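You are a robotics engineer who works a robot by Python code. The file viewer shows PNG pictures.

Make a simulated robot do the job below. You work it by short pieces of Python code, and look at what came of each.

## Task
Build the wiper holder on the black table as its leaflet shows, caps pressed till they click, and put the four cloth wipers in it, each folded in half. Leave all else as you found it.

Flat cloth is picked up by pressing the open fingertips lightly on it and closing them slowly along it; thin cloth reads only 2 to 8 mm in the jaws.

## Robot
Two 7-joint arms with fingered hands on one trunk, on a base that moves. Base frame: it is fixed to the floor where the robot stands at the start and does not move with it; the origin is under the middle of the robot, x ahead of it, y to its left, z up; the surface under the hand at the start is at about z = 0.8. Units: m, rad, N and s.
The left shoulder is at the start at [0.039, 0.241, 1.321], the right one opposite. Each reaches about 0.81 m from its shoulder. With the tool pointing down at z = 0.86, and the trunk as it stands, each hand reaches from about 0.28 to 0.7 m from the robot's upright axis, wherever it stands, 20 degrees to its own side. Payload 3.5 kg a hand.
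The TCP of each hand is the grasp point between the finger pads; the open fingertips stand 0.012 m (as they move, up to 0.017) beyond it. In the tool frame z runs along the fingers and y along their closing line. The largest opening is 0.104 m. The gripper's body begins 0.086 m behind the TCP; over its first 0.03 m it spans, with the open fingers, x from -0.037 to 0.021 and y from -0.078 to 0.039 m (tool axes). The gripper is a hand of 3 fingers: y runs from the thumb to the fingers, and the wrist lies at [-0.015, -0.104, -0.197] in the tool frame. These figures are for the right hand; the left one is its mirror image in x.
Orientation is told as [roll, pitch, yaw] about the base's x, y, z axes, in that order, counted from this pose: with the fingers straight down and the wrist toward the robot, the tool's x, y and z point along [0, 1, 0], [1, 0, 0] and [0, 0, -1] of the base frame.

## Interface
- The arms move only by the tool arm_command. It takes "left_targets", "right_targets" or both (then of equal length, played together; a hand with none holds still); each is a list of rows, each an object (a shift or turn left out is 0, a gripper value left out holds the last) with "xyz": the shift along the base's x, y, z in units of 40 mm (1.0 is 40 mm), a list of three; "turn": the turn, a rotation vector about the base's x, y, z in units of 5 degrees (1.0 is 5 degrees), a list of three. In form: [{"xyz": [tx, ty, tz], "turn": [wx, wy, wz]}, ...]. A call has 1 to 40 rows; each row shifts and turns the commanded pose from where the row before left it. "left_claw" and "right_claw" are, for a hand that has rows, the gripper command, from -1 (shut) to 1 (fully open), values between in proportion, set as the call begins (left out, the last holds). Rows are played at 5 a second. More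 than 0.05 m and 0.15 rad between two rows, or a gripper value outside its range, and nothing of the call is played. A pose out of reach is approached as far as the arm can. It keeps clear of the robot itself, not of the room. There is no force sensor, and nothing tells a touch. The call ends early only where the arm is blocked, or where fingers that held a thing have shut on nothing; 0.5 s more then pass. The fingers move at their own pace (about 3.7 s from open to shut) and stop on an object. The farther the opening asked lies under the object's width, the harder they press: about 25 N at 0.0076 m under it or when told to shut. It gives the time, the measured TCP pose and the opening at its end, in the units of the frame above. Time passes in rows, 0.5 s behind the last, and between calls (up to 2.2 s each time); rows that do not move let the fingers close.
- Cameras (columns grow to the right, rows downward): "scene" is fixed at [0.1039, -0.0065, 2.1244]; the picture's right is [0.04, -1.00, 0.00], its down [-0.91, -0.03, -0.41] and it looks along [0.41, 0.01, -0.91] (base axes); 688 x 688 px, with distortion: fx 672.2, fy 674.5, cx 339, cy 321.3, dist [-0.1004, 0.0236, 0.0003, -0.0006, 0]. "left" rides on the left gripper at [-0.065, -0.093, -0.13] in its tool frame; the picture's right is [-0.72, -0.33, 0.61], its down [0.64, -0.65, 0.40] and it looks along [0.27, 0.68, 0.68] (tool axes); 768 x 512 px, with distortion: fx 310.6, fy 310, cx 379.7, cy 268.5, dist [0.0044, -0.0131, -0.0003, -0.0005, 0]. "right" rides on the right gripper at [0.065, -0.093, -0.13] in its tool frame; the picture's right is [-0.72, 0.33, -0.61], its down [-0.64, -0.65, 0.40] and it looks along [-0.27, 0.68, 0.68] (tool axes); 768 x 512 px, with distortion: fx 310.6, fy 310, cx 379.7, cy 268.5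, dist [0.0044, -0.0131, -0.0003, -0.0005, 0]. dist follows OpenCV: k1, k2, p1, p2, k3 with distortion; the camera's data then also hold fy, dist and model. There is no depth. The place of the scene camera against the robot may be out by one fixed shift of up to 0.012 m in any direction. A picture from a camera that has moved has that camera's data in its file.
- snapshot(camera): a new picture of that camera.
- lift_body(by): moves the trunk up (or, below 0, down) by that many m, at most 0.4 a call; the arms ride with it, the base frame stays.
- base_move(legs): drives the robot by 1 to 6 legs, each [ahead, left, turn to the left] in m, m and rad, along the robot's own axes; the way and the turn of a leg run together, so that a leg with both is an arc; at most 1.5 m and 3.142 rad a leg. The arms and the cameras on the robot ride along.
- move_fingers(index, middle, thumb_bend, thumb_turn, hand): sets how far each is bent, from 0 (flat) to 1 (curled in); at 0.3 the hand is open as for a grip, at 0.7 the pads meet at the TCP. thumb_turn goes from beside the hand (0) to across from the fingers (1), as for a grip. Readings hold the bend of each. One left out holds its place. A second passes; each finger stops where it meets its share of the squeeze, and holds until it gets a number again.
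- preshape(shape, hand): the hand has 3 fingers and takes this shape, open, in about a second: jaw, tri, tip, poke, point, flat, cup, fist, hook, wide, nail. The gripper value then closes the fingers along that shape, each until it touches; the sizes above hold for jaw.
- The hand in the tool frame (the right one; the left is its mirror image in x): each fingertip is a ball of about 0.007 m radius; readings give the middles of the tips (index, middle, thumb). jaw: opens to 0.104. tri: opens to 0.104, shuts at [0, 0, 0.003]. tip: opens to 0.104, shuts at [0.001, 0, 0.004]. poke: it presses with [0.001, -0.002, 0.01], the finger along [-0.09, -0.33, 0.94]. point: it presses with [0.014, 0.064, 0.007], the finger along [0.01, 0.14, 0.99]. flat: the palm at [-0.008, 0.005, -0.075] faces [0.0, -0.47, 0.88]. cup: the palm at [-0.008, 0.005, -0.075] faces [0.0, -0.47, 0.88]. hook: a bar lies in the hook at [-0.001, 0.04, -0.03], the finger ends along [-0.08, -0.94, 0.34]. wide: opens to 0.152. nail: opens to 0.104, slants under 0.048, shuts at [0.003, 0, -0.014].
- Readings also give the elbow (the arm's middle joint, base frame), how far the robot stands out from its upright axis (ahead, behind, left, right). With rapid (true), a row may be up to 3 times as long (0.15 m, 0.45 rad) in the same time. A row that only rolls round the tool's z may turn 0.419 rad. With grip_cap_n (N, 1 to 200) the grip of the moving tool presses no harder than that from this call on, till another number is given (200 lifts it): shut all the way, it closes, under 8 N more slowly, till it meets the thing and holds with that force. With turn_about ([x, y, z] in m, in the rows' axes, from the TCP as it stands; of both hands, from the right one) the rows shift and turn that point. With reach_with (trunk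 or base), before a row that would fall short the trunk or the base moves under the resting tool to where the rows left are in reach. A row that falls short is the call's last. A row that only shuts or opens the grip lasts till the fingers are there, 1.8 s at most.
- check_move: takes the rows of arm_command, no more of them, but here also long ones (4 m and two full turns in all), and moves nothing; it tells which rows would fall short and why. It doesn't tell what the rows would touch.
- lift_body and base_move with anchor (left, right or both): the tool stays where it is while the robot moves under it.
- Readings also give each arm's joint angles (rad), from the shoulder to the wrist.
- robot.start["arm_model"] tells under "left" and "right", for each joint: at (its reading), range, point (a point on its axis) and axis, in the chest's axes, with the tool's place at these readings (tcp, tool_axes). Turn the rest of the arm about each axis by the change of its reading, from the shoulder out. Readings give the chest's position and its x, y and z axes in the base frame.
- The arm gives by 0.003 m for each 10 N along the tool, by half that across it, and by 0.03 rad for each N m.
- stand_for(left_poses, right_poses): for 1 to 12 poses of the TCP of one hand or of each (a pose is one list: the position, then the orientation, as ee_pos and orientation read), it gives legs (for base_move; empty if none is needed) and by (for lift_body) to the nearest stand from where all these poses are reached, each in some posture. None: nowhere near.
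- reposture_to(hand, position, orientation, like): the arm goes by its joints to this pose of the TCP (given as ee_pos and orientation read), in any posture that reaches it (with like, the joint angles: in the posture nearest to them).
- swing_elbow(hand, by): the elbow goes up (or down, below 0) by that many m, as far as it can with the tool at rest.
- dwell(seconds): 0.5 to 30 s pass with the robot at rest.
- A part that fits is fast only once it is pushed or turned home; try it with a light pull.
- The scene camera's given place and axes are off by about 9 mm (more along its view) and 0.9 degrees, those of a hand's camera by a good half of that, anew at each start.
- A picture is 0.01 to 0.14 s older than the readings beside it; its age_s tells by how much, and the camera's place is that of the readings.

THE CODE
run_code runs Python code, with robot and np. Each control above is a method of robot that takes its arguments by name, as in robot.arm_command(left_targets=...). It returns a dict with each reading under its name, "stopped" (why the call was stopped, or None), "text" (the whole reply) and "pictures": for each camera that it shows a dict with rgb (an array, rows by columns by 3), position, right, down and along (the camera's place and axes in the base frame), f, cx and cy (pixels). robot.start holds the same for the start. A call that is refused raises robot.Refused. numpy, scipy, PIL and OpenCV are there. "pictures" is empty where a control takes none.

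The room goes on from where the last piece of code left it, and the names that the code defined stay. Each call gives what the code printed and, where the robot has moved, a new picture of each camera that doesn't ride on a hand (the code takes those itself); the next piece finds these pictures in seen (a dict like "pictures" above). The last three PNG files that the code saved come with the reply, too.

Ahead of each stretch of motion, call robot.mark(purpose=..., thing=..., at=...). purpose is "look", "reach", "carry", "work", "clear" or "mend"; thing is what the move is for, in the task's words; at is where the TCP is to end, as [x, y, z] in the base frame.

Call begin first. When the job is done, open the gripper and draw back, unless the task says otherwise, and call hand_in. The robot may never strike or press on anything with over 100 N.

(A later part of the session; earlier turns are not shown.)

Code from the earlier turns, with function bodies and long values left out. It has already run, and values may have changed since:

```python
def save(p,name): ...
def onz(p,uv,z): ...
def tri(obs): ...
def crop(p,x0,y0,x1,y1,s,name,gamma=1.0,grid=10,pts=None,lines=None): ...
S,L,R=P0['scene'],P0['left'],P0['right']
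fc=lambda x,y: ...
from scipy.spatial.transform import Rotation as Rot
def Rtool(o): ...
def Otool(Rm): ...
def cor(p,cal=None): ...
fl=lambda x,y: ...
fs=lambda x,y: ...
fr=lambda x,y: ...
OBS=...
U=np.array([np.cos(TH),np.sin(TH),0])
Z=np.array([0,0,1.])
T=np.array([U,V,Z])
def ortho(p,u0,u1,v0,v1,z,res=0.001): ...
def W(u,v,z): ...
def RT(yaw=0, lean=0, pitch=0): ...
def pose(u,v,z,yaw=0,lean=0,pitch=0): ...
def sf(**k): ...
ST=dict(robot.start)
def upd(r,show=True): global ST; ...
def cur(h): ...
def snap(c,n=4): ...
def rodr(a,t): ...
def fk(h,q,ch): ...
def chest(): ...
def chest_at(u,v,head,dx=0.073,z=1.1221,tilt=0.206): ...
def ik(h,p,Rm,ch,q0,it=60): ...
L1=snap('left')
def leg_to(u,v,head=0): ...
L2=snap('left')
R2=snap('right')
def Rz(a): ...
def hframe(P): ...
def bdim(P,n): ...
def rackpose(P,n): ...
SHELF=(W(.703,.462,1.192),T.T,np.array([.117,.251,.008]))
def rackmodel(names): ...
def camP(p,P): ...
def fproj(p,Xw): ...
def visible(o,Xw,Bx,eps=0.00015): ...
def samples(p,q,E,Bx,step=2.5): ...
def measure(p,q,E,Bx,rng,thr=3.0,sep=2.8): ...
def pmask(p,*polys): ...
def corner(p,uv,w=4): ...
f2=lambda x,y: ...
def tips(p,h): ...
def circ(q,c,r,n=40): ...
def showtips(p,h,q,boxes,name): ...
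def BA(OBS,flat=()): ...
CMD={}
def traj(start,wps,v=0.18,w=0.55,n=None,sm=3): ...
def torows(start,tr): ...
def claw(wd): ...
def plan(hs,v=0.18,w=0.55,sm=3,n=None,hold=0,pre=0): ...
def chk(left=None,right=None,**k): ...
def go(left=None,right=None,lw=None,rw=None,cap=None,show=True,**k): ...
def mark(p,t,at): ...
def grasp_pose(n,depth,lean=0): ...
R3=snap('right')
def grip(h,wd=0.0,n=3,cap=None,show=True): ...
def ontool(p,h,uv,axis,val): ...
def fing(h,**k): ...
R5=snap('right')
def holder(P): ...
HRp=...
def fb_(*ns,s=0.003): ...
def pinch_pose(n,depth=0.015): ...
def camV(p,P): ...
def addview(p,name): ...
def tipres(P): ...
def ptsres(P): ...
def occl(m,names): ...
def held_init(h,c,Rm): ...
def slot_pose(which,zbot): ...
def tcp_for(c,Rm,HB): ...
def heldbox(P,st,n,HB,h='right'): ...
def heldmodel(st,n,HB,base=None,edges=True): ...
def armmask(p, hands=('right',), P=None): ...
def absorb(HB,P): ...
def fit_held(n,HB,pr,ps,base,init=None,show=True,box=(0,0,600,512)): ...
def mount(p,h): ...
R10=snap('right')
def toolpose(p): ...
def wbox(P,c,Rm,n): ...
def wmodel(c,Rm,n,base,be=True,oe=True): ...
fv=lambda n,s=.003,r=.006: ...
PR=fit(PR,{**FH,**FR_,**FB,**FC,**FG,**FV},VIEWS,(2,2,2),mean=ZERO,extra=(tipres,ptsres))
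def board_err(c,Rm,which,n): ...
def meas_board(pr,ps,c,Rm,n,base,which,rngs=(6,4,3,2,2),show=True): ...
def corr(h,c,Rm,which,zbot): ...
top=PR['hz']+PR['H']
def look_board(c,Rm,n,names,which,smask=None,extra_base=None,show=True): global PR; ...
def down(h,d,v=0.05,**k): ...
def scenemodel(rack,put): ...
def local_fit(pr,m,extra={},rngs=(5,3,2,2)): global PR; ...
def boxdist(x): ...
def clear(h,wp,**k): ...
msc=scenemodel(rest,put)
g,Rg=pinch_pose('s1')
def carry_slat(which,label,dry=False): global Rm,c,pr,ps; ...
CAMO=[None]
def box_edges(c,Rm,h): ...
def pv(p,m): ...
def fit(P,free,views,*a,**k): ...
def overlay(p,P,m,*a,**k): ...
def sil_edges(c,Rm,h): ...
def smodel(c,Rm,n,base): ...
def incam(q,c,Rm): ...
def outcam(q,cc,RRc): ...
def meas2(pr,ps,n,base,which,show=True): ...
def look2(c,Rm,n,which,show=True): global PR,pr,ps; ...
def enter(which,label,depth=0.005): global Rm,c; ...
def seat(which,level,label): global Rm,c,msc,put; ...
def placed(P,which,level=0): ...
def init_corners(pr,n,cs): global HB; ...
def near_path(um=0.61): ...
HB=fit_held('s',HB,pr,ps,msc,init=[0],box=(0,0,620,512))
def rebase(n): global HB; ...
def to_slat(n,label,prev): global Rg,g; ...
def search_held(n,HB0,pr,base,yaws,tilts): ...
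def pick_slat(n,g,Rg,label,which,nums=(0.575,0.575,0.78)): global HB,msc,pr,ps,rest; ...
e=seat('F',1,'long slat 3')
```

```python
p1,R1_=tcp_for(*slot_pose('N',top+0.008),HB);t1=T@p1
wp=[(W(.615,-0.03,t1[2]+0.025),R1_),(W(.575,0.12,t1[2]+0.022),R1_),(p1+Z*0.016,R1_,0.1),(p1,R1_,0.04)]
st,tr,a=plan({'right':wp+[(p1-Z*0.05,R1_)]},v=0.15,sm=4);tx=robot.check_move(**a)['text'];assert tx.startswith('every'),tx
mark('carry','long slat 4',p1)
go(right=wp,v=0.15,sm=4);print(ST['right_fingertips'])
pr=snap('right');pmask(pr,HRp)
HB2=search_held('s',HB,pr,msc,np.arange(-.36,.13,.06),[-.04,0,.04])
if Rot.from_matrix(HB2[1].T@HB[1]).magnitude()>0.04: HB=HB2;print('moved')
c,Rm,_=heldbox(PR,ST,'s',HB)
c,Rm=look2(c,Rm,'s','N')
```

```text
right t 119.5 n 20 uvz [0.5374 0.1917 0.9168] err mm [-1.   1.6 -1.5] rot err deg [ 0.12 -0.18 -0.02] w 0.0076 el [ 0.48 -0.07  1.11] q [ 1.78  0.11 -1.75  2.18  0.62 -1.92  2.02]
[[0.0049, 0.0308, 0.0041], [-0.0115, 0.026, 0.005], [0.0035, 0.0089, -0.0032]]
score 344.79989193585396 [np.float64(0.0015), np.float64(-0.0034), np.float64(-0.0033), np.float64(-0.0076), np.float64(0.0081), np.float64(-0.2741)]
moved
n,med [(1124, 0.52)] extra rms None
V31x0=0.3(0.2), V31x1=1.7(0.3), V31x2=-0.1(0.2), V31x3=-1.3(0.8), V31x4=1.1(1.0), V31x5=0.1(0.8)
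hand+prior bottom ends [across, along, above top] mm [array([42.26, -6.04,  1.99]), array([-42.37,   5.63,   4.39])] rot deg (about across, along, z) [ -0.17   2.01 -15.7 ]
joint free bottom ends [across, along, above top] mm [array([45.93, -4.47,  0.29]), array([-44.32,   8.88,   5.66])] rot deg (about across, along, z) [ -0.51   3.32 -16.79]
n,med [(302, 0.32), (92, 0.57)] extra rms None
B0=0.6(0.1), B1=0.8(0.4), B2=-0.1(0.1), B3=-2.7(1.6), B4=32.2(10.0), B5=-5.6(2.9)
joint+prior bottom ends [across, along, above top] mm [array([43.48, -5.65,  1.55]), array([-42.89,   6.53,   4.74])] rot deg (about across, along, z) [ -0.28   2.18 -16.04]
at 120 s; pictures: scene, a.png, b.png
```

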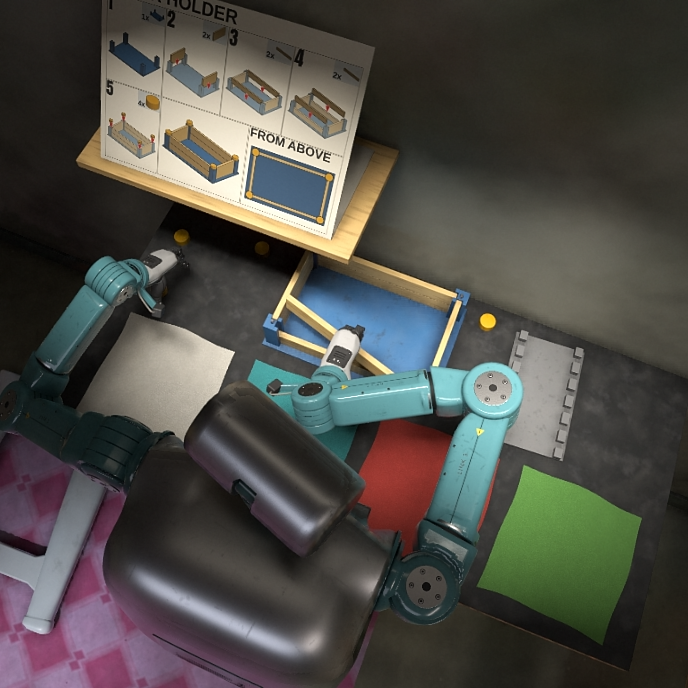

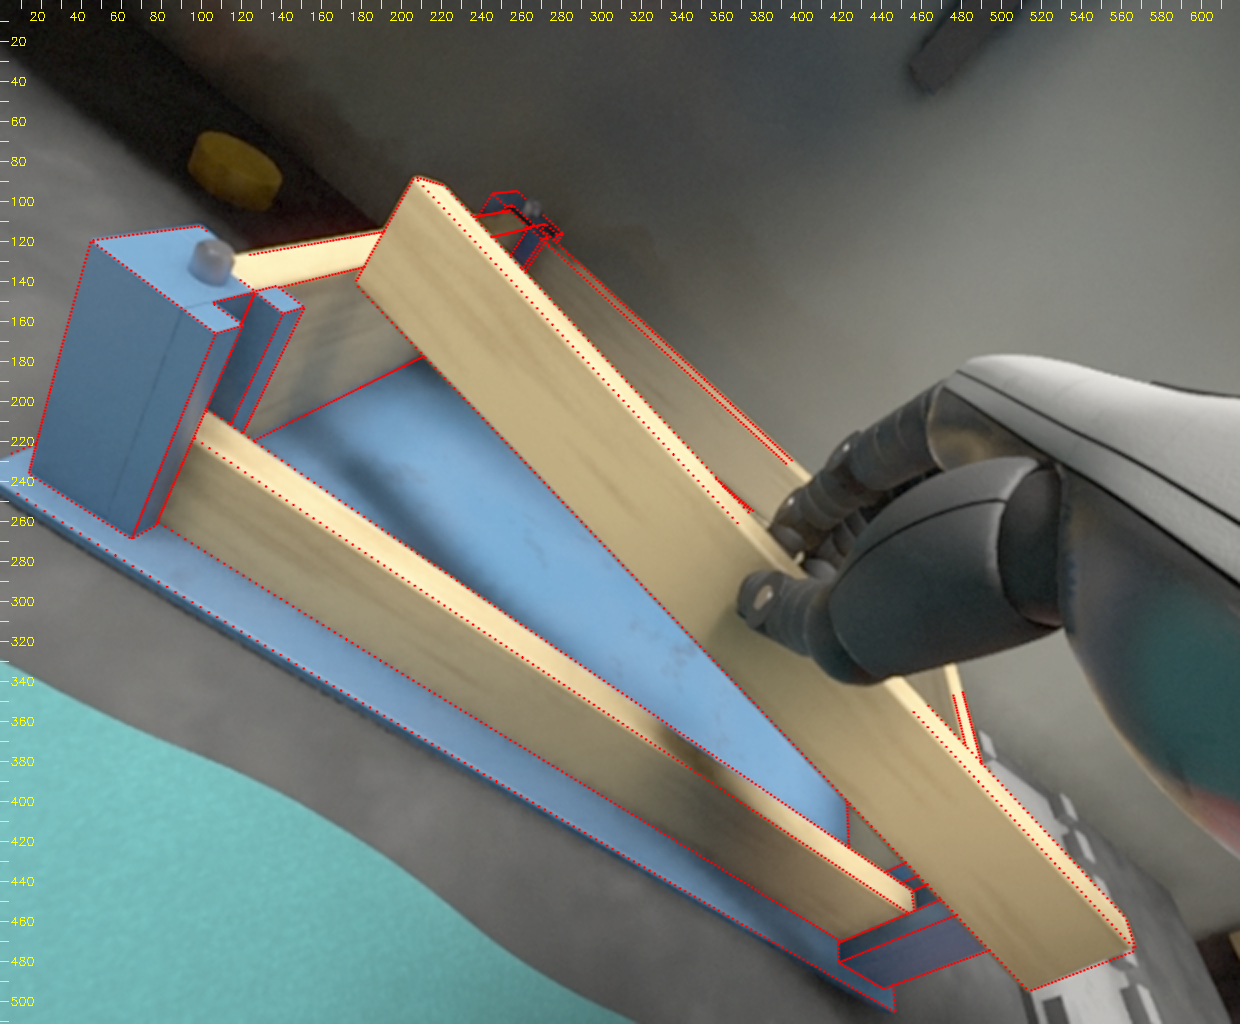

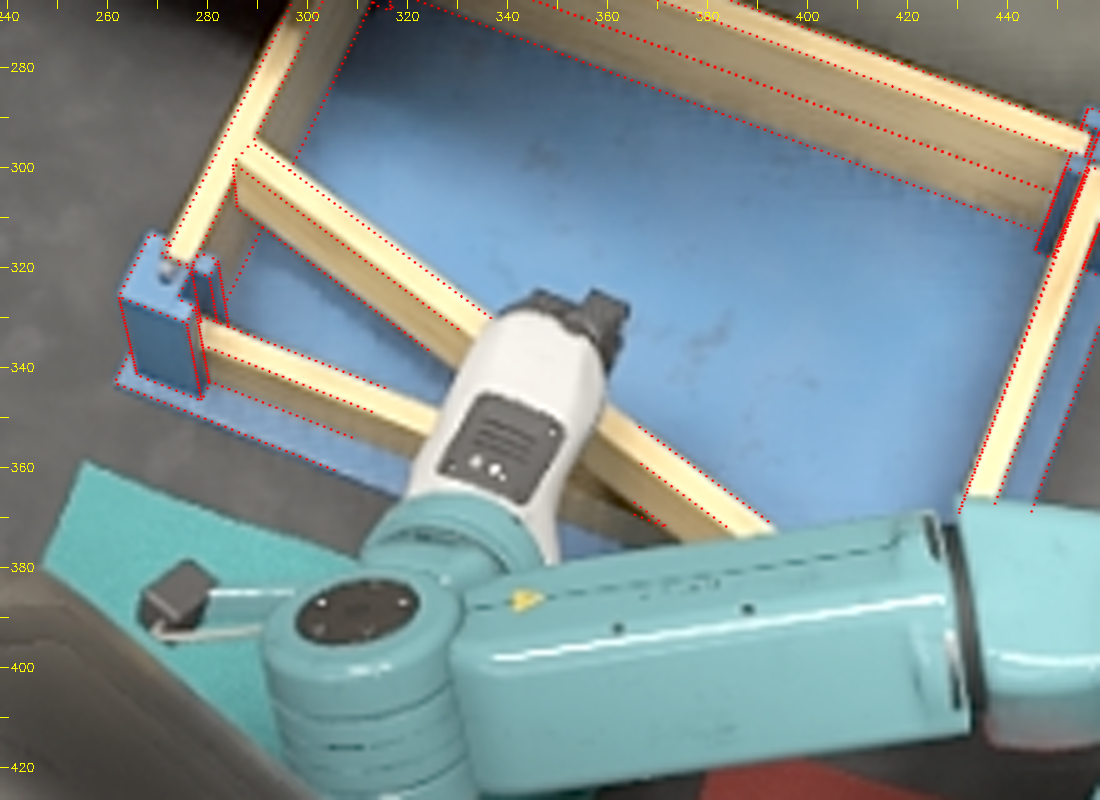

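```python
c,Rm=rebase('s');board_err(c,Rm,'N','s')
tg,(c2,R2_)=corr('right',c,Rm,'N',top+0.006)
p,Rt=CMD['right']
wp=[(p+Z*0.007,Rt,0.03),(tg[0]+Z*0.004,tg[1]),(tg[0],tg[1],0.02)]
mark('carry','long slat 4',tg[0])
go(right=wp,w=0.16,sm=3);print(ST['right_fingertips'])
c,Rm=look2(c2,R2_,'s','N')
c,Rm=rebase('s');board_err(c,Rm,'N','s')
```

```text
n,med [(304, 0.33), (95, 0.07)] extra rms None
B0=1.0(0.1), B1=2.8(0.5), B2=-0.3(0.1), B3=-9.2(1.8), B4=51.4(9.2), B5=-18.7(3.3)
bottom ends [across, along, above top] mm [array([45.92, -4.47,  0.29]), array([-44.32,   8.88,   5.66])] rot deg (about across, along, z) [ -0.51   3.32 -16.79]
right t 122.6 n 14 uvz [0.5366 0.1841 0.9194] err mm [-0.8  1.5 -0.9] rot err deg [0.24 0.02 0.2 ] w 0.0076 el [ 0.48 -0.13  1.13] q [ 1.83  0.3  -1.83  2.34  0.45 -1.64  1.87]
[[0.0049, 0.0308, 0.0041], [-0.0115, 0.026, 0.005], [0.0035, 0.0089, -0.0032]]
n,med [(994, 0.39)] extra rms None
V32x0=0.1(0.2), V32x1=1.3(0.4), V32x2=-0.1(0.2), V32x3=-1.3(0.8), V32x4=1.0(1.1), V32x5=-0.2(0.9)
hand+prior bottom ends [across, along, above top] mm [array([-0.21,  0.09,  6.82]), array([0.74, 0.09, 6.12])] rot deg (about across, along, z) [0.13 0.48 0.17]
joint free bottom ends [across, along, above top] mm [array([-0.3 ,  0.06,  6.83]), array([0.7 , 0.07, 6.1 ])] rot deg (about across, along, z) [0.13 0.45 0.18]
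n,med [(303, 0.27), (137, 0.1)] extra rms None
B0=-0.5(0.1), B1=0.1(0.3), B2=-0.0(0.1), B3=1.0(1.3), B4=3.4(8.5), B5=-0.2(2.4)
joint+prior bottom ends [across, along, above top] mm [array([-0.27,  0.05,  6.83]), array([0.76, 0.06, 6.1 ])] rot deg (about across, along, z) [0.13 0.38 0.19]
n,med [(303, 0.27), (137, 0.1)] extra rms None
B0=-0.5(0.1), B1=0.1(0.5), B2=-0.0(0.1), B3=1.0(1.7), B4=4.7(9.4), B5=-0.2(3.3)
bottom ends [across, along, above top] mm [array([-0.31,  0.06,  6.83]), array([0.7 , 0.06, 6.1 ])] rot deg (about across, along, z) [0.13 0.45 0.19]
at 123 s; pictures: scene, a.png, b.png
```

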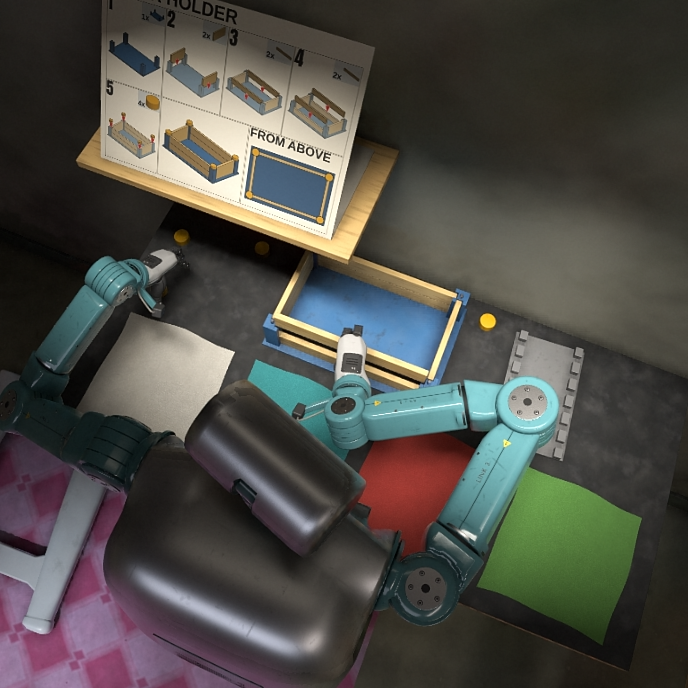

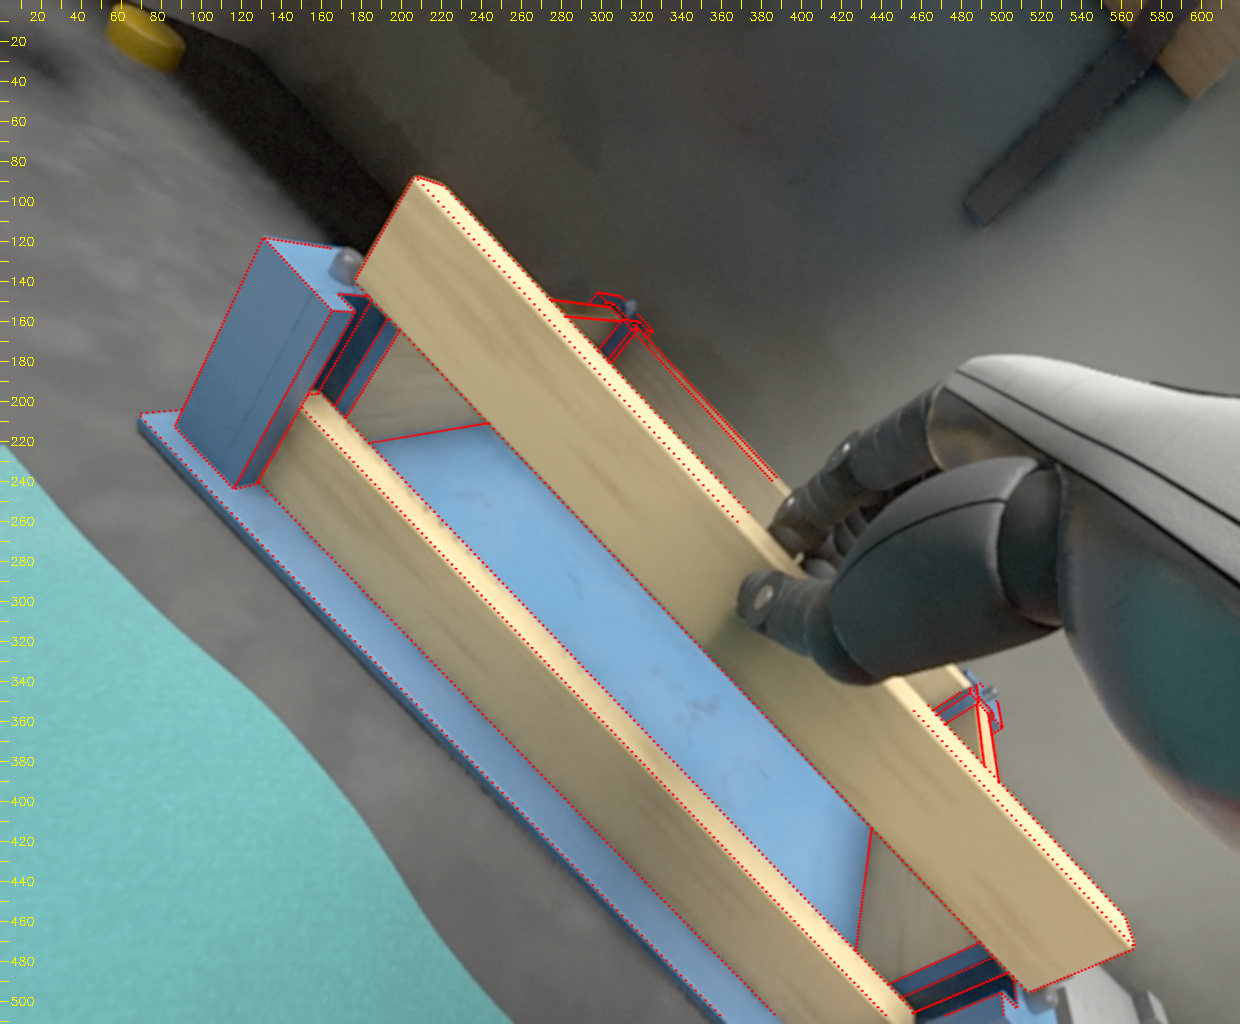

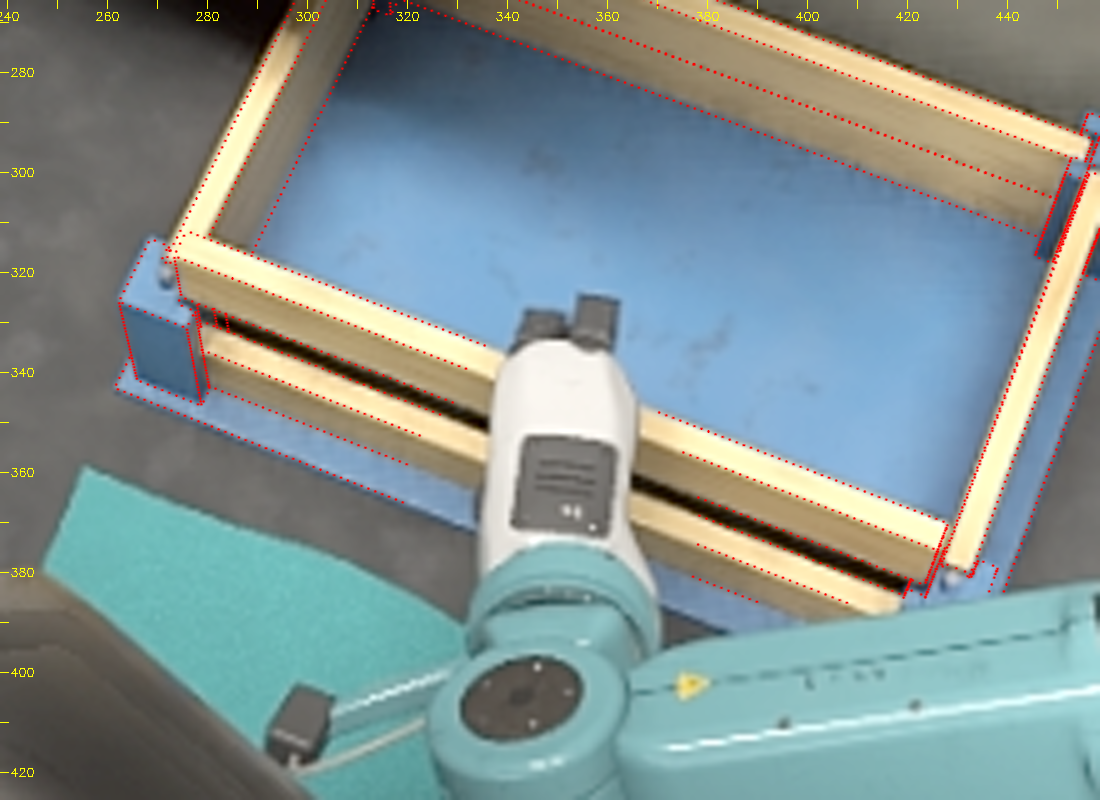

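```python
enter('N','long slat 4',0.005)
hh=bdim(PR,'s');zs=[(c+Rm@[0,s*hh[1],-hh[2]])[2]-top for s in(1,-1)];print(zs)
if max(zs)<-0.003:
    e=seat('N',1,'long slat 4');print(e)
```

```text
right t 124.6 n 8 uvz [0.5362 0.1834 0.9075] err mm [-0.8  0.7 -1.2] rot err deg [ 0.02 -0.1   0.25] w 0.0076 el [ 0.48 -0.12  1.12] q [ 1.82  0.28 -1.88  2.34  0.4  -1.64  1.9 ]
[[0.0049, 0.0308, 0.0041], [-0.0115, 0.026, 0.005], [0.0035, 0.0089, -0.0032]]
n,med [(935, 0.44)] extra rms None
V33x0=0.5(0.2), V33x1=1.3(0.4), V33x2=-0.5(0.3), V33x3=-0.9(0.7), V33x4=2.9(1.2), V33x5=-0.4(1.0)
hand+prior bottom ends [across, along, above top] mm [array([-0.15, -0.73, -6.38]), array([ 0.5 , -0.73, -5.52])] rot deg (about across, along, z) [-0.16  0.3   0.12]
joint free bottom ends [across, along, above top] mm [array([-0.07, -0.61, -6.45]), array([ 0.28, -0.61, -5.49])] rot deg (about across, along, z) [-0.18  0.34  0.06]
n,med [(294, 0.29), (139, 0.15)] extra rms None
B0=-0.1(0.1), B1=0.1(0.3), B2=0.0(0.1), B3=1.1(1.3), B4=3.9(9.2), B5=0.9(2.5)
joint+prior bottom ends [across, along, above top] mm [array([-0.09, -0.68, -6.42]), array([ 0.4 , -0.67, -5.51])] rot deg (about across, along, z) [-0.17  0.22  0.09]
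[np.float64(-0.0064161572625989205), np.float64(-0.005512727039013621)]
right t 125.9 n 5 uvz [0.5357 0.1843 0.8726] err mm [-1.1  1.2 -0.4] rot err deg [ 0.05 -0.21  0.37] w 0.0076 el [ 0.48 -0.12  1.1 ] q [ 1.75  0.26 -1.96  2.29  0.29 -1.63  1.94]
[[0.0049, 0.0308, 0.0041], [-0.011, 0.0268, 0.005], [0.0035, 0.0089, -0.0032]]
n,med [(963, 0.42)] extra rms None
V34x0=0.0(0.2), V34x1=1.0(0.4), V34x2=-0.3(0.2), V34x3=-0.2(0.7), V34x4=1.9(1.1), V34x5=-0.8(1.0)
-0.000422264465263944
at 126 s; pictures: scene, a.png, b.png
```

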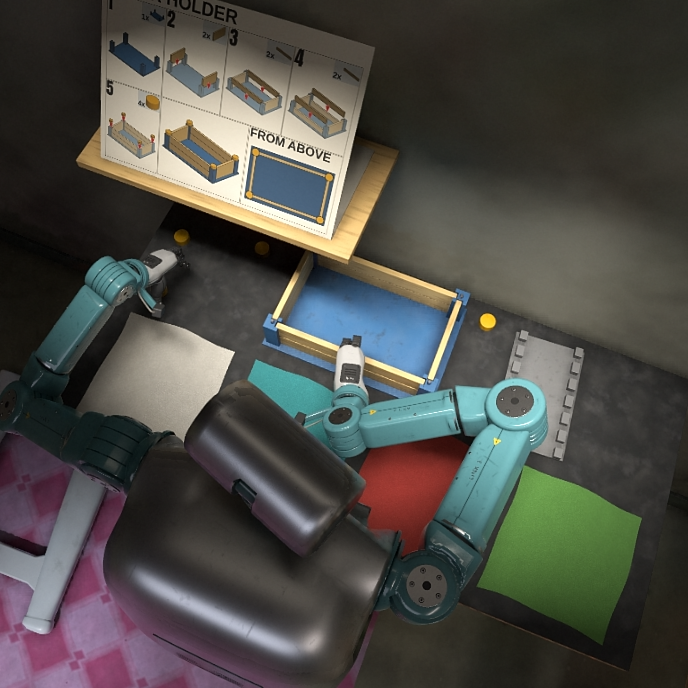

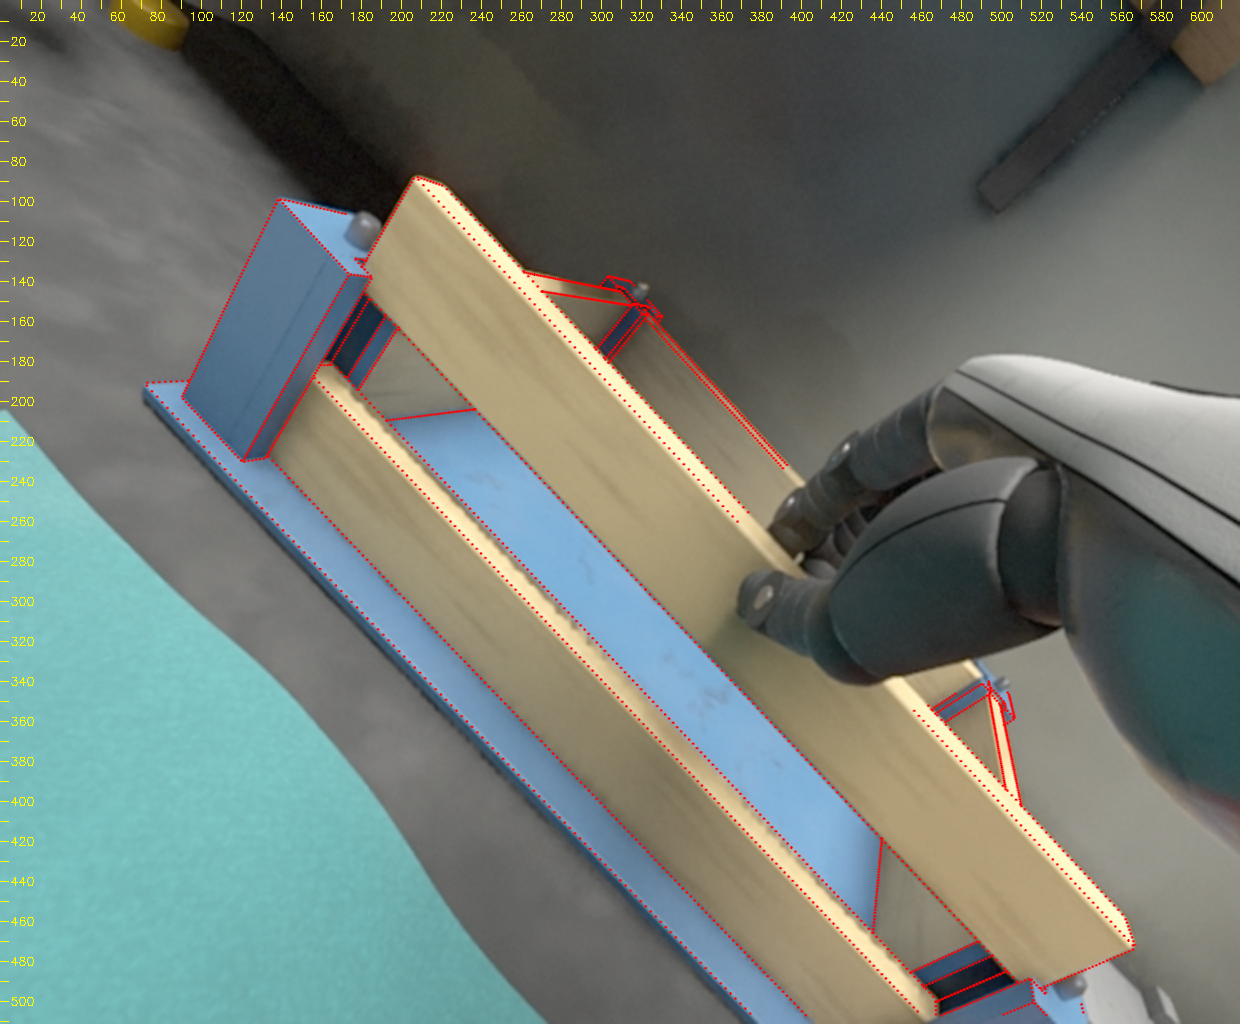

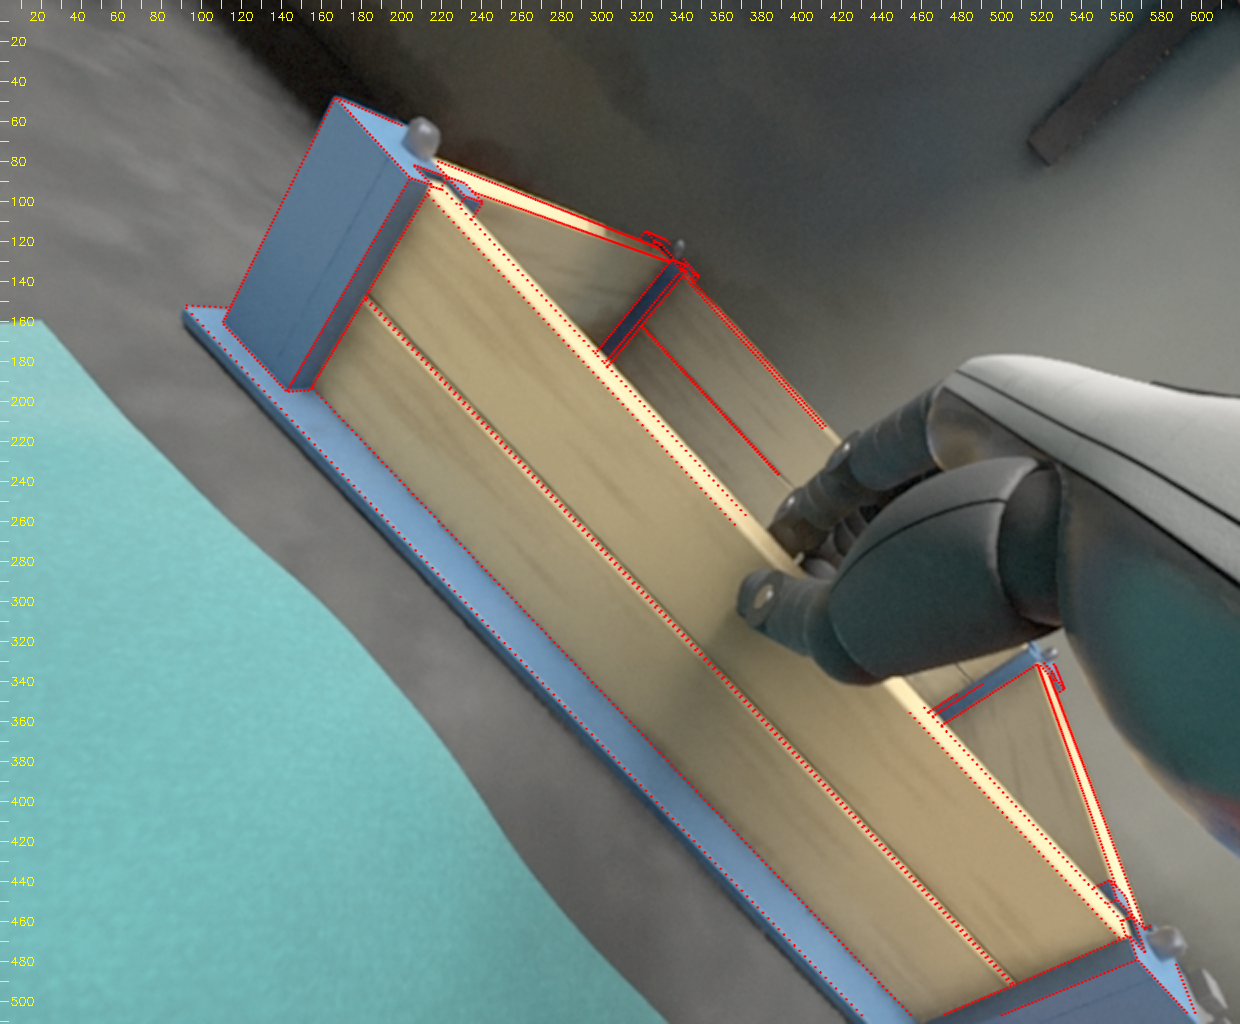

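```python
def cyl_edges(c,ax,r,h,crease=False,n=12,rr=0.0):
    # c: centre of the bottom face
    o=CAMO[0];d=o-c;dz=d@ax;e1=d-dz*ax;D=np.linalg.norm(e1);e1/=D;e2=np.cross(ax,e1);a=np.arccos(min(r/D,1))
    pt=lambda t,z:c+r*(np.cos(t)*e1+np.sin(t)*e2)+z*ax
    E=[];k=1/np.cos((2*np.pi-2*a)/n/2)**0.5
    ts=np.linspace(a,2*np.pi-a,n+1);E+=[[pt(x,h),pt(y,h)] for x,y in zip(ts,ts[1:])]
    ts=np.linspace(-a,a,n+1);E+=[[pt(x,0),pt(y,0)] for x,y in zip(ts,ts[1:])]
    if crease:E+=[[pt(x,h),pt(y,h)] for x,y in zip(ts[1:-1],ts[2:-1])]
    E+=[[pt(a,0),pt(a,h)],[pt(-a,0),pt(-a,h)]]
    return E
PR.update(cr=.017,ch=.016,pr_=.004,ph=.008)
for n,(u,v) in dict(cap1=(.5565,.637),cap2=(.692,.6525),cap3=(.7325,.470),cap4=(.7615,-.0465)).items(): PR[n+'u']=u;PR[n+'v']=v
def capsmodel(names,base=None,be=False):
    def m(P):
        E,Bx=base(P) if base else ([],[])
        E=list(E) if be else []
        for n in names:E+=cyl_edges(W(P[n+'u'],P[n+'v'],P['zt']),Z,P['cr'],P['ch'])
        return E,Bx
    return m
CAPS=['cap1','cap2','cap3','cap4']
for n in CAPS:
    Y,_=tri([(camV(p,PR),uv) for p,uv in OBS[n]]);print(n,T@Y);PR[n+'u'],PR[n+'v']=(T@Y)[:2]
mc=capsmodel(CAPS,lambda P:([],[SHELF]));m4c=capsmodel(['cap4']);m3c=capsmodel(['cap3']);m123=capsmodel(CAPS[:3])
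fr={**{n+k:.003 for n in CAPS for k in'uv'},'cr':.002,'ch':.003,'zt':.001}
PR=fit(PR,fr,[(S,mc),(R,m4c),(R2,m4c),(R3,m4c),(R5,m4c),(L,m123),(L1,m123),(L2,m3c)],(4,3,2,2),sep=0.01)
a=overlay(R3,PR,m4c,(160,155,240,235),7,None);b=overlay(L2,PR,m3c,(400,90,480,170),7,None,0.5);save(np.hstack([a,b]),'a.png')
def pinpos(P,su,sv):
    c,Rm=hframe(P);return c+Rm@[su*P['a'],sv*P['b'],P['H']]
def pinsmodel(P):
    return [e for su in(1,-1) for sv in(1,-1) for e in cyl_edges(pinpos(P,su,sv),Z,P['pr_'],P['ph'],n=6)],[]
P=fit(PR,{'pr_':.001,'ph':.002},[(R3,lambda P:(cyl_edges(pinpos(P,1,-1),Z,P['pr_'],P['ph'],n=6),[])),(R10,lambda P:(cyl_edges(pinpos(P,-1,-1),Z,P['pr_'],P['ph'],n=6),[])),(pr,lambda P:(cyl_edges(pinpos(P,-1,1),Z,P['pr_'],P['ph'],n=6),[]))],(3,2,2),sep=0.01);PR=P
a=overlay(R3,PR,pinsmodel,(100,10,140,50),12,None);b=overlay(pr,PR,pinsmodel,(160,90,200,130),12,None);save(np.hstack([a,b]),'b.png')
q=camV(R3,PR);print('table back edge',[T@onz(q,uv,PR['zt']) for uv in[(157,108),(200,148),(250,194),(470,385),(520,440)]])
crop(R3,130,80,300,230,6,'c.png',1.3)
```

```text
cap1 [0.5597 0.6377 0.816 ]
cap2 [0.6945 0.6531 0.8165]
cap3 [0.7351 0.4708 0.8158]
cap4 [ 0.7633 -0.0465  0.8146]
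n,med [(110, 0.26), (31, 0.16), (30, 0.15), (35, 0.14), (35, 0.33), (83, 0.17), (91, 0.19), (36, 0.17)] extra rms None
cap1u=560.2(0.3), cap1v=638.5(0.2), cap2u=696.8(0.4), cap2v=654.1(0.3), cap3u=735.8(0.3), cap3v=471.8(0.1), cap4u=762.6(0.2), cap4v=-47.2(0.1), cr=16.6(0.1), ch=16.7(0.2), zt=799.6(0.2)
n,med [(17, 0.19), (20, 0.18), (20, 0.4)] extra rms None
pr_=3.9(0.1), ph=8.5(0.2)
table back edge [array([0.8077, 0.0378, 0.7996]), array([ 0.8076, -0.0086,  0.7996]), array([ 0.8078, -0.0658,  0.7996]), array([ 0.822 , -0.3897,  0.7996]), array([ 0.812 , -0.4917,  0.7996])]
at 126 s; pictures: a.png, b.png, c.png
```

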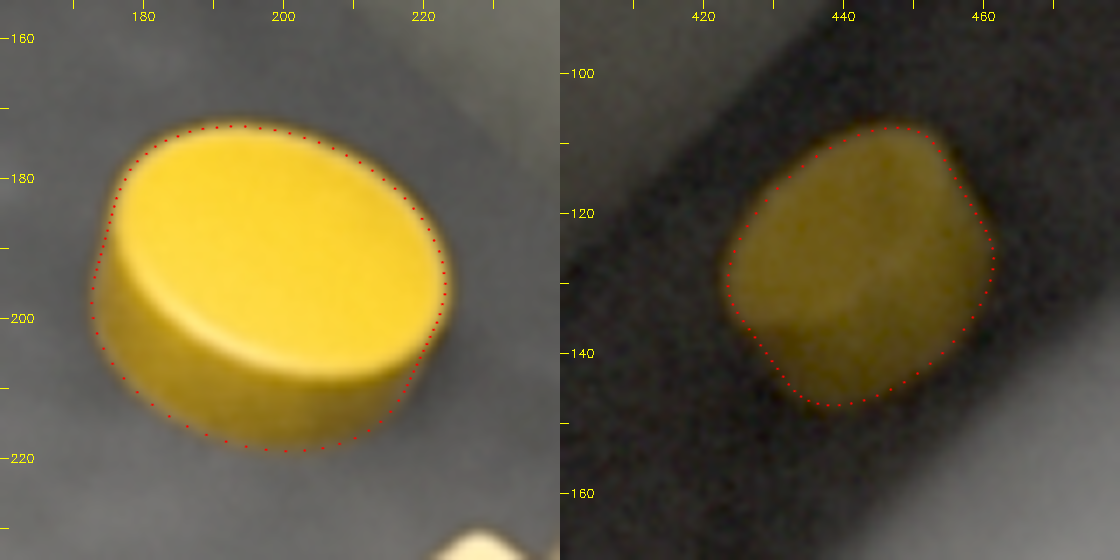

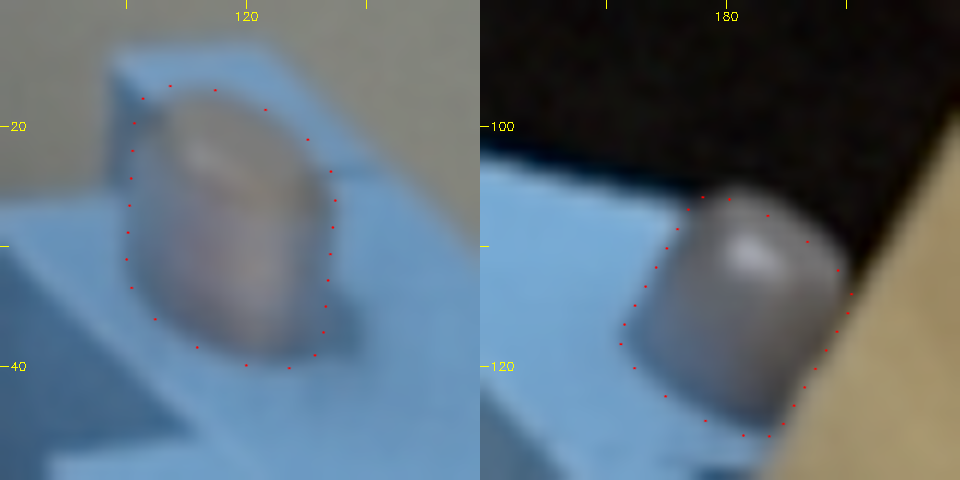

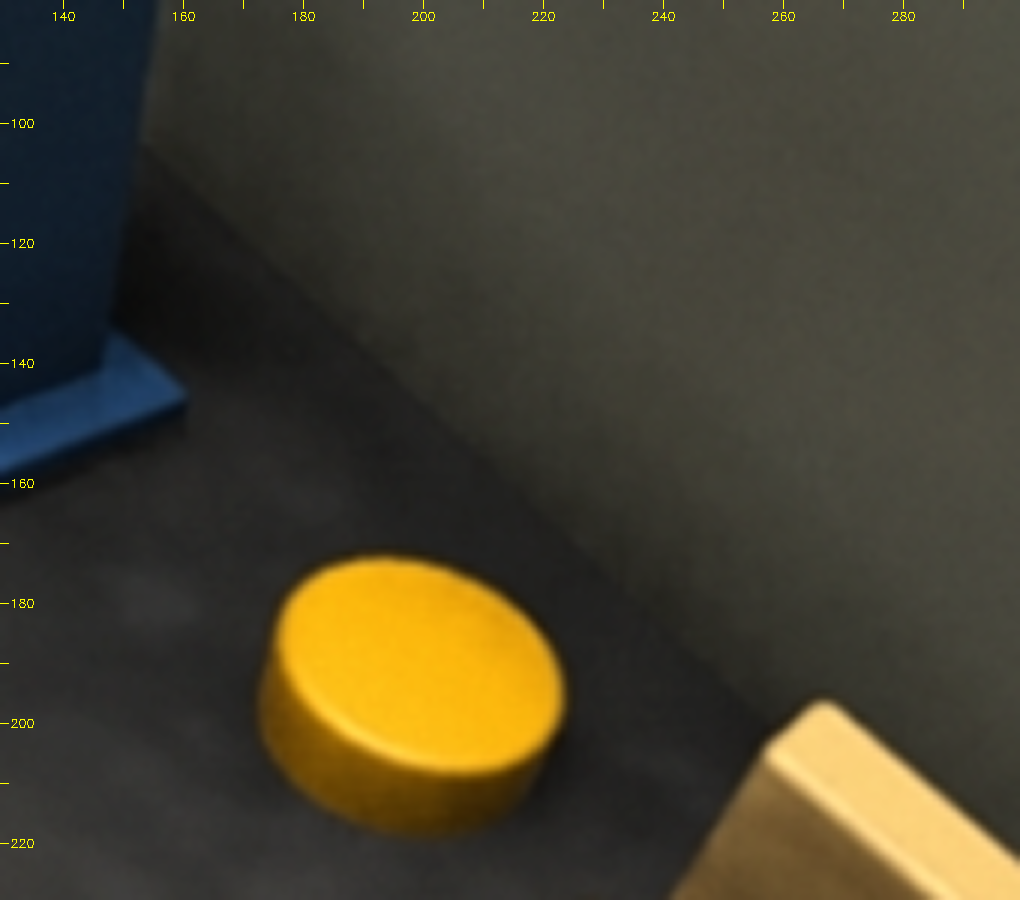

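```python
WALL=0.8075
CP=4
def cap_grasp(h,n,yaw):
    Rg=RT(yaw,0,CP);sx=1 if h=='right' else -1
    off=Rg@[-0.0015*sx,0.020,0.003];off[2]=0
    return W(PR[n+'u'],PR[n+'v'],PR['zt']+0.0122)-off,Rg
g,Rg=cap_grasp('right','cap4',60);print(T@g)
p,Rt=CMD['right']
wp=[(p+Z*0.05,Rt,0.1),(W(.66,.05,.935),RT(42,0,10)),(g+Z*0.105-U*0.01,Rg),(g+Z*0.03,Rg,0.1)]
clear('right',wp);chk(right=wp+[(g,Rg)])
# the left hand's poses
for n,yaw in(('cap3',0),('cap2',0),('cap1',0)):
    gl,Rl=cap_grasp('left',n,yaw);clear('left',[(gl+Z*0.03,Rl),(gl,Rl)]);chk(left=[(gl+Z*0.03,Rl),(gl,Rl)])
for (su,sv),yaw in(((1,1),-15),((-1,1),-15),((-1,-1),-45)):
    Rl=RT(yaw,0,CP);pl=pinpos(PR,su,sv)+Z*0.03-Rl@[0,.02,0];w_=[(W(.62,.5,.93),Rl),(pl,Rl)];clear('left',w_);chk(left=w_)
```

```text
[ 0.7512 -0.0639  0.8118]
right shelf clearance 0.146 at 4 wall 0.016 ik 0.0001 wrist end [ 0.7052 -0.1736  1.0313] q [ 1.71  0.63 -1.8   0.93  2.32 -0.87 -1.06]
19 rows; ['every row is in reach']
left shelf clearance 0.078 at 4 wall 0.043 ik 0.0 wrist end [0.5977 0.4855 1.0013] q [ 0.79  0.6  -0.42  1.65  0.5  -1.28  0.41]
9 rows; ['every row is in reach']
left shelf clearance 0.086 at 3 wall 0.082 ik 0.0 wrist end [0.5587 0.6678 1.0013] q [ 0.59  0.87 -0.09  1.48  0.88 -1.11 -0.  ]
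7 rows; ['every row is in reach']
left shelf clearance 0.12 at 0 wall 0.207 ik 0.0 wrist end [0.4221 0.6522 1.0013] q [-0.1   0.84  0.45  2.03  0.9  -1.18  0.08]
5 rows; ['every row is in reach']
left shelf clearance 0.007 at 6 wall 0.024 ik 0.0 wrist end [0.6257 0.4059 1.1054] q [ 1.12  0.47 -0.58  1.61  0.65 -1.47  0.33]
11 rows; ['every row is in reach']
left shelf clearance 0.043 at 4 wall 0.151 ik 0.0 wrist end [0.4251 0.4055 1.1054] q [ 0.76  0.72 -0.46  2.48  0.7  -1.78  0.71]
11 rows; ['every row is in reach']
left shelf clearance 0.011 at 8 wall 0.153 ik 0.0 wrist end [0.4681 0.1326 1.1054] q [ 1.13 -0.09 -1.01  1.82  0.5  -1.63  0.56]
23 rows; ['left hand would fall short: row 21, 22, 23 (row 21: the arm would meet the other arm; short by 0.016 m and 0.0 rad; the last pose is in reach with the trunk moved by -0.05 m; with reach_with the robot looks for a place from which the rows are in reach)']
at 126 s; pictures: scene
```

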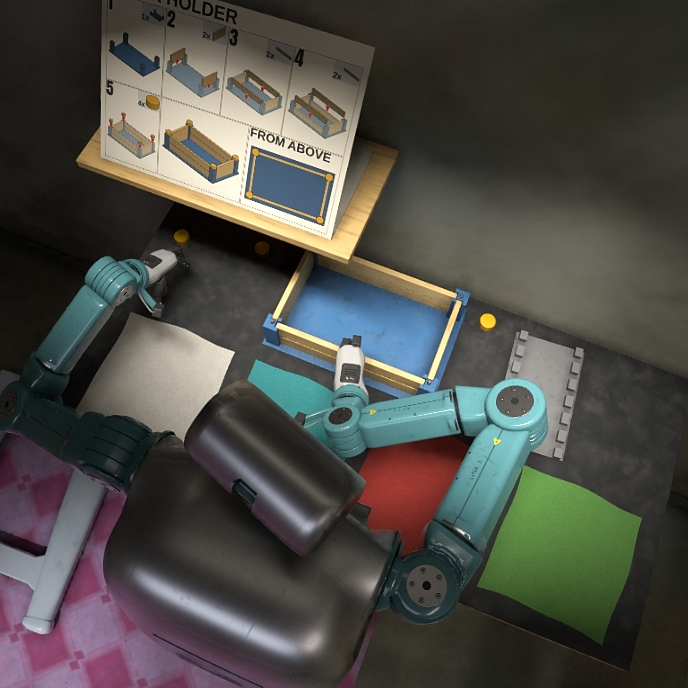

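```python
mark('clear','long slat 4',p+Z*0.05)
fing('right',index=0.40,middle=0.40,thumb_bend=0.68)
mark('reach','cap',g)
go(right=wp);print(ST['right_fingertips'],ST['right_bend'])
HRo=[(372,255),(392,228),(430,198),(465,180),(490,170),(600,184),(768,205),(768,512),(655,512),(645,445),(560,392),(530,330),(450,365),(415,368),(375,360),(348,340),(352,315),(395,305),(390,285)]
pr=snap('right');pmask(pr,HRo)
mcap=capsmodel(['cap4'],msc,be=True)
e=local_fit(pr,mcap);overlay(pr,PR,mcap,(0,0,620,512),2,'a.png',0.6)
print(T@e)
```

```text
right t 126.9 bend [0.4, 0.39, 0.69, 1.0] tips [[0.0057, 0.0462, 0.0041], [-0.0109, 0.0463, 0.0049], [-0.0009, -0.0098, 0.0028]] w 0.0422 uvz [0.5355 0.1841 0.8723] None
right t 130.9 n 18 uvz [ 0.7493 -0.0626  0.8411] err mm [-1.9  1.3 -0.7] rot err deg [ 0.25  0.18 -0.02] w 0.0419 el [ 0.44 -0.22  1.09] q [ 1.68  0.64 -1.73  0.94  2.26 -0.89 -1.04]
[[0.0057, 0.0462, 0.0041], [-0.0109, 0.0463, 0.0049], [-0.0019, -0.0103, 0.0031]] [0.4, 0.39, 0.69, 1.0]
n,med [(769, 0.53)] extra rms None
V35x0=0.9(0.4), V35x1=-1.2(0.2), V35x2=-0.0(0.2), V35x3=0.9(0.9), V35x4=0.2(1.2), V35x5=1.6(0.9)
[ 0.0013 -0.0008 -0.    ]
at 131 s; pictures: scene, a.png
```

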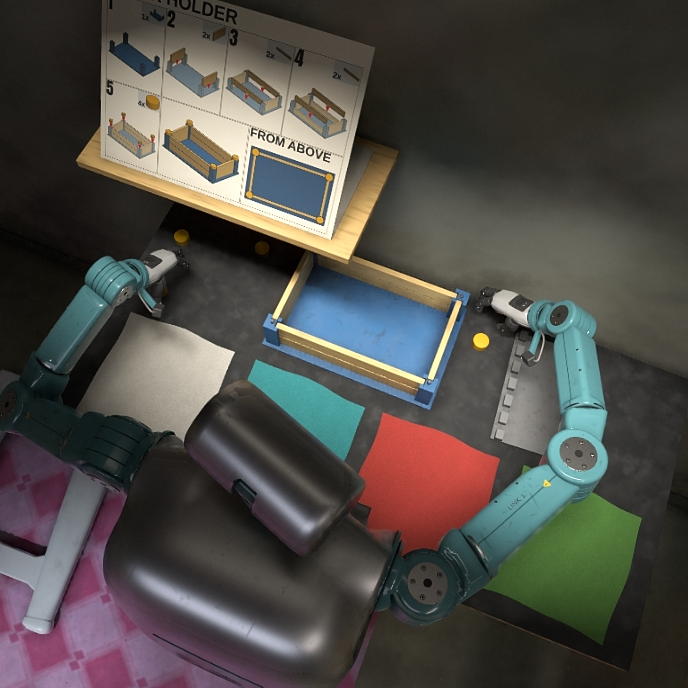

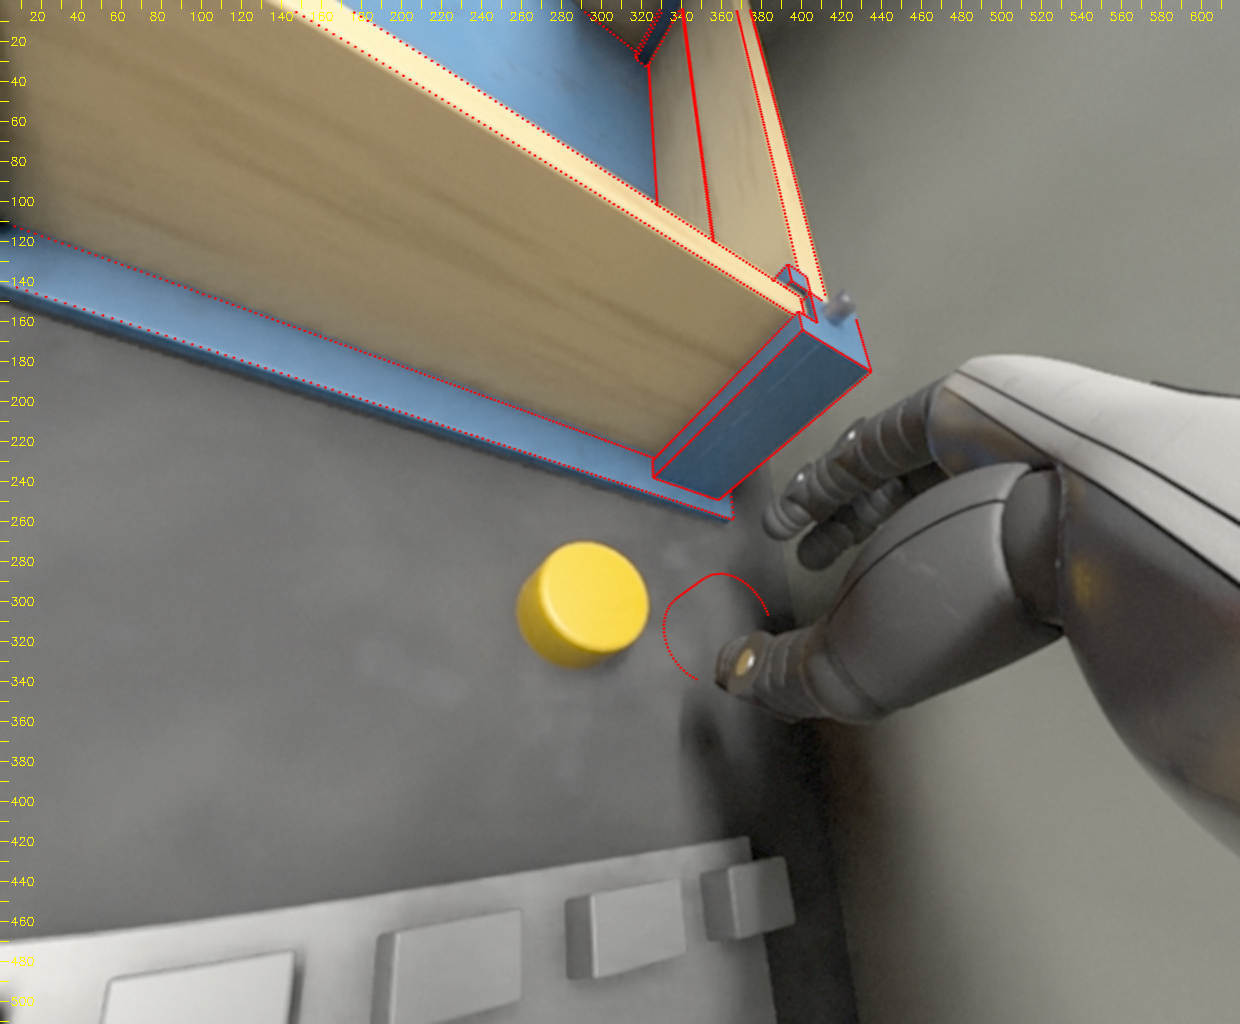

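```python
ps=snap('scene',6)
d=np.abs(ps['rgb'].astype(float)-S['rgb']).max(-1);save(np.clip(d*4,0,255).astype(np.uint8),'b.png')
Y,er=tri([(camV(pr,PR),(296,298)),(camV(ps,PR),(481,340.3))]);print(T@Y,er)
PR['cap4u'],PR['cap4v']=(T@Y)[:2]
PR=fit(PR,{'cap4u':.003,'cap4v':.003},[(pr,m4c),(ps,m4c)],(5,3,2,2),sep=0.01)
overlay(pr,PR,m4c,(220,220,420,380),5,'a.png')
```

```text
[ 0.7141 -0.0479  0.8132] [array([0.4, 0. ]), array([-0. ,  0.1])]
n,med [(77, 0.1), (27, 0.49)] extra rms None
cap4u=713.7(0.1), cap4v=-48.3(0.1)
at 131 s; pictures: b.png, a.png
```

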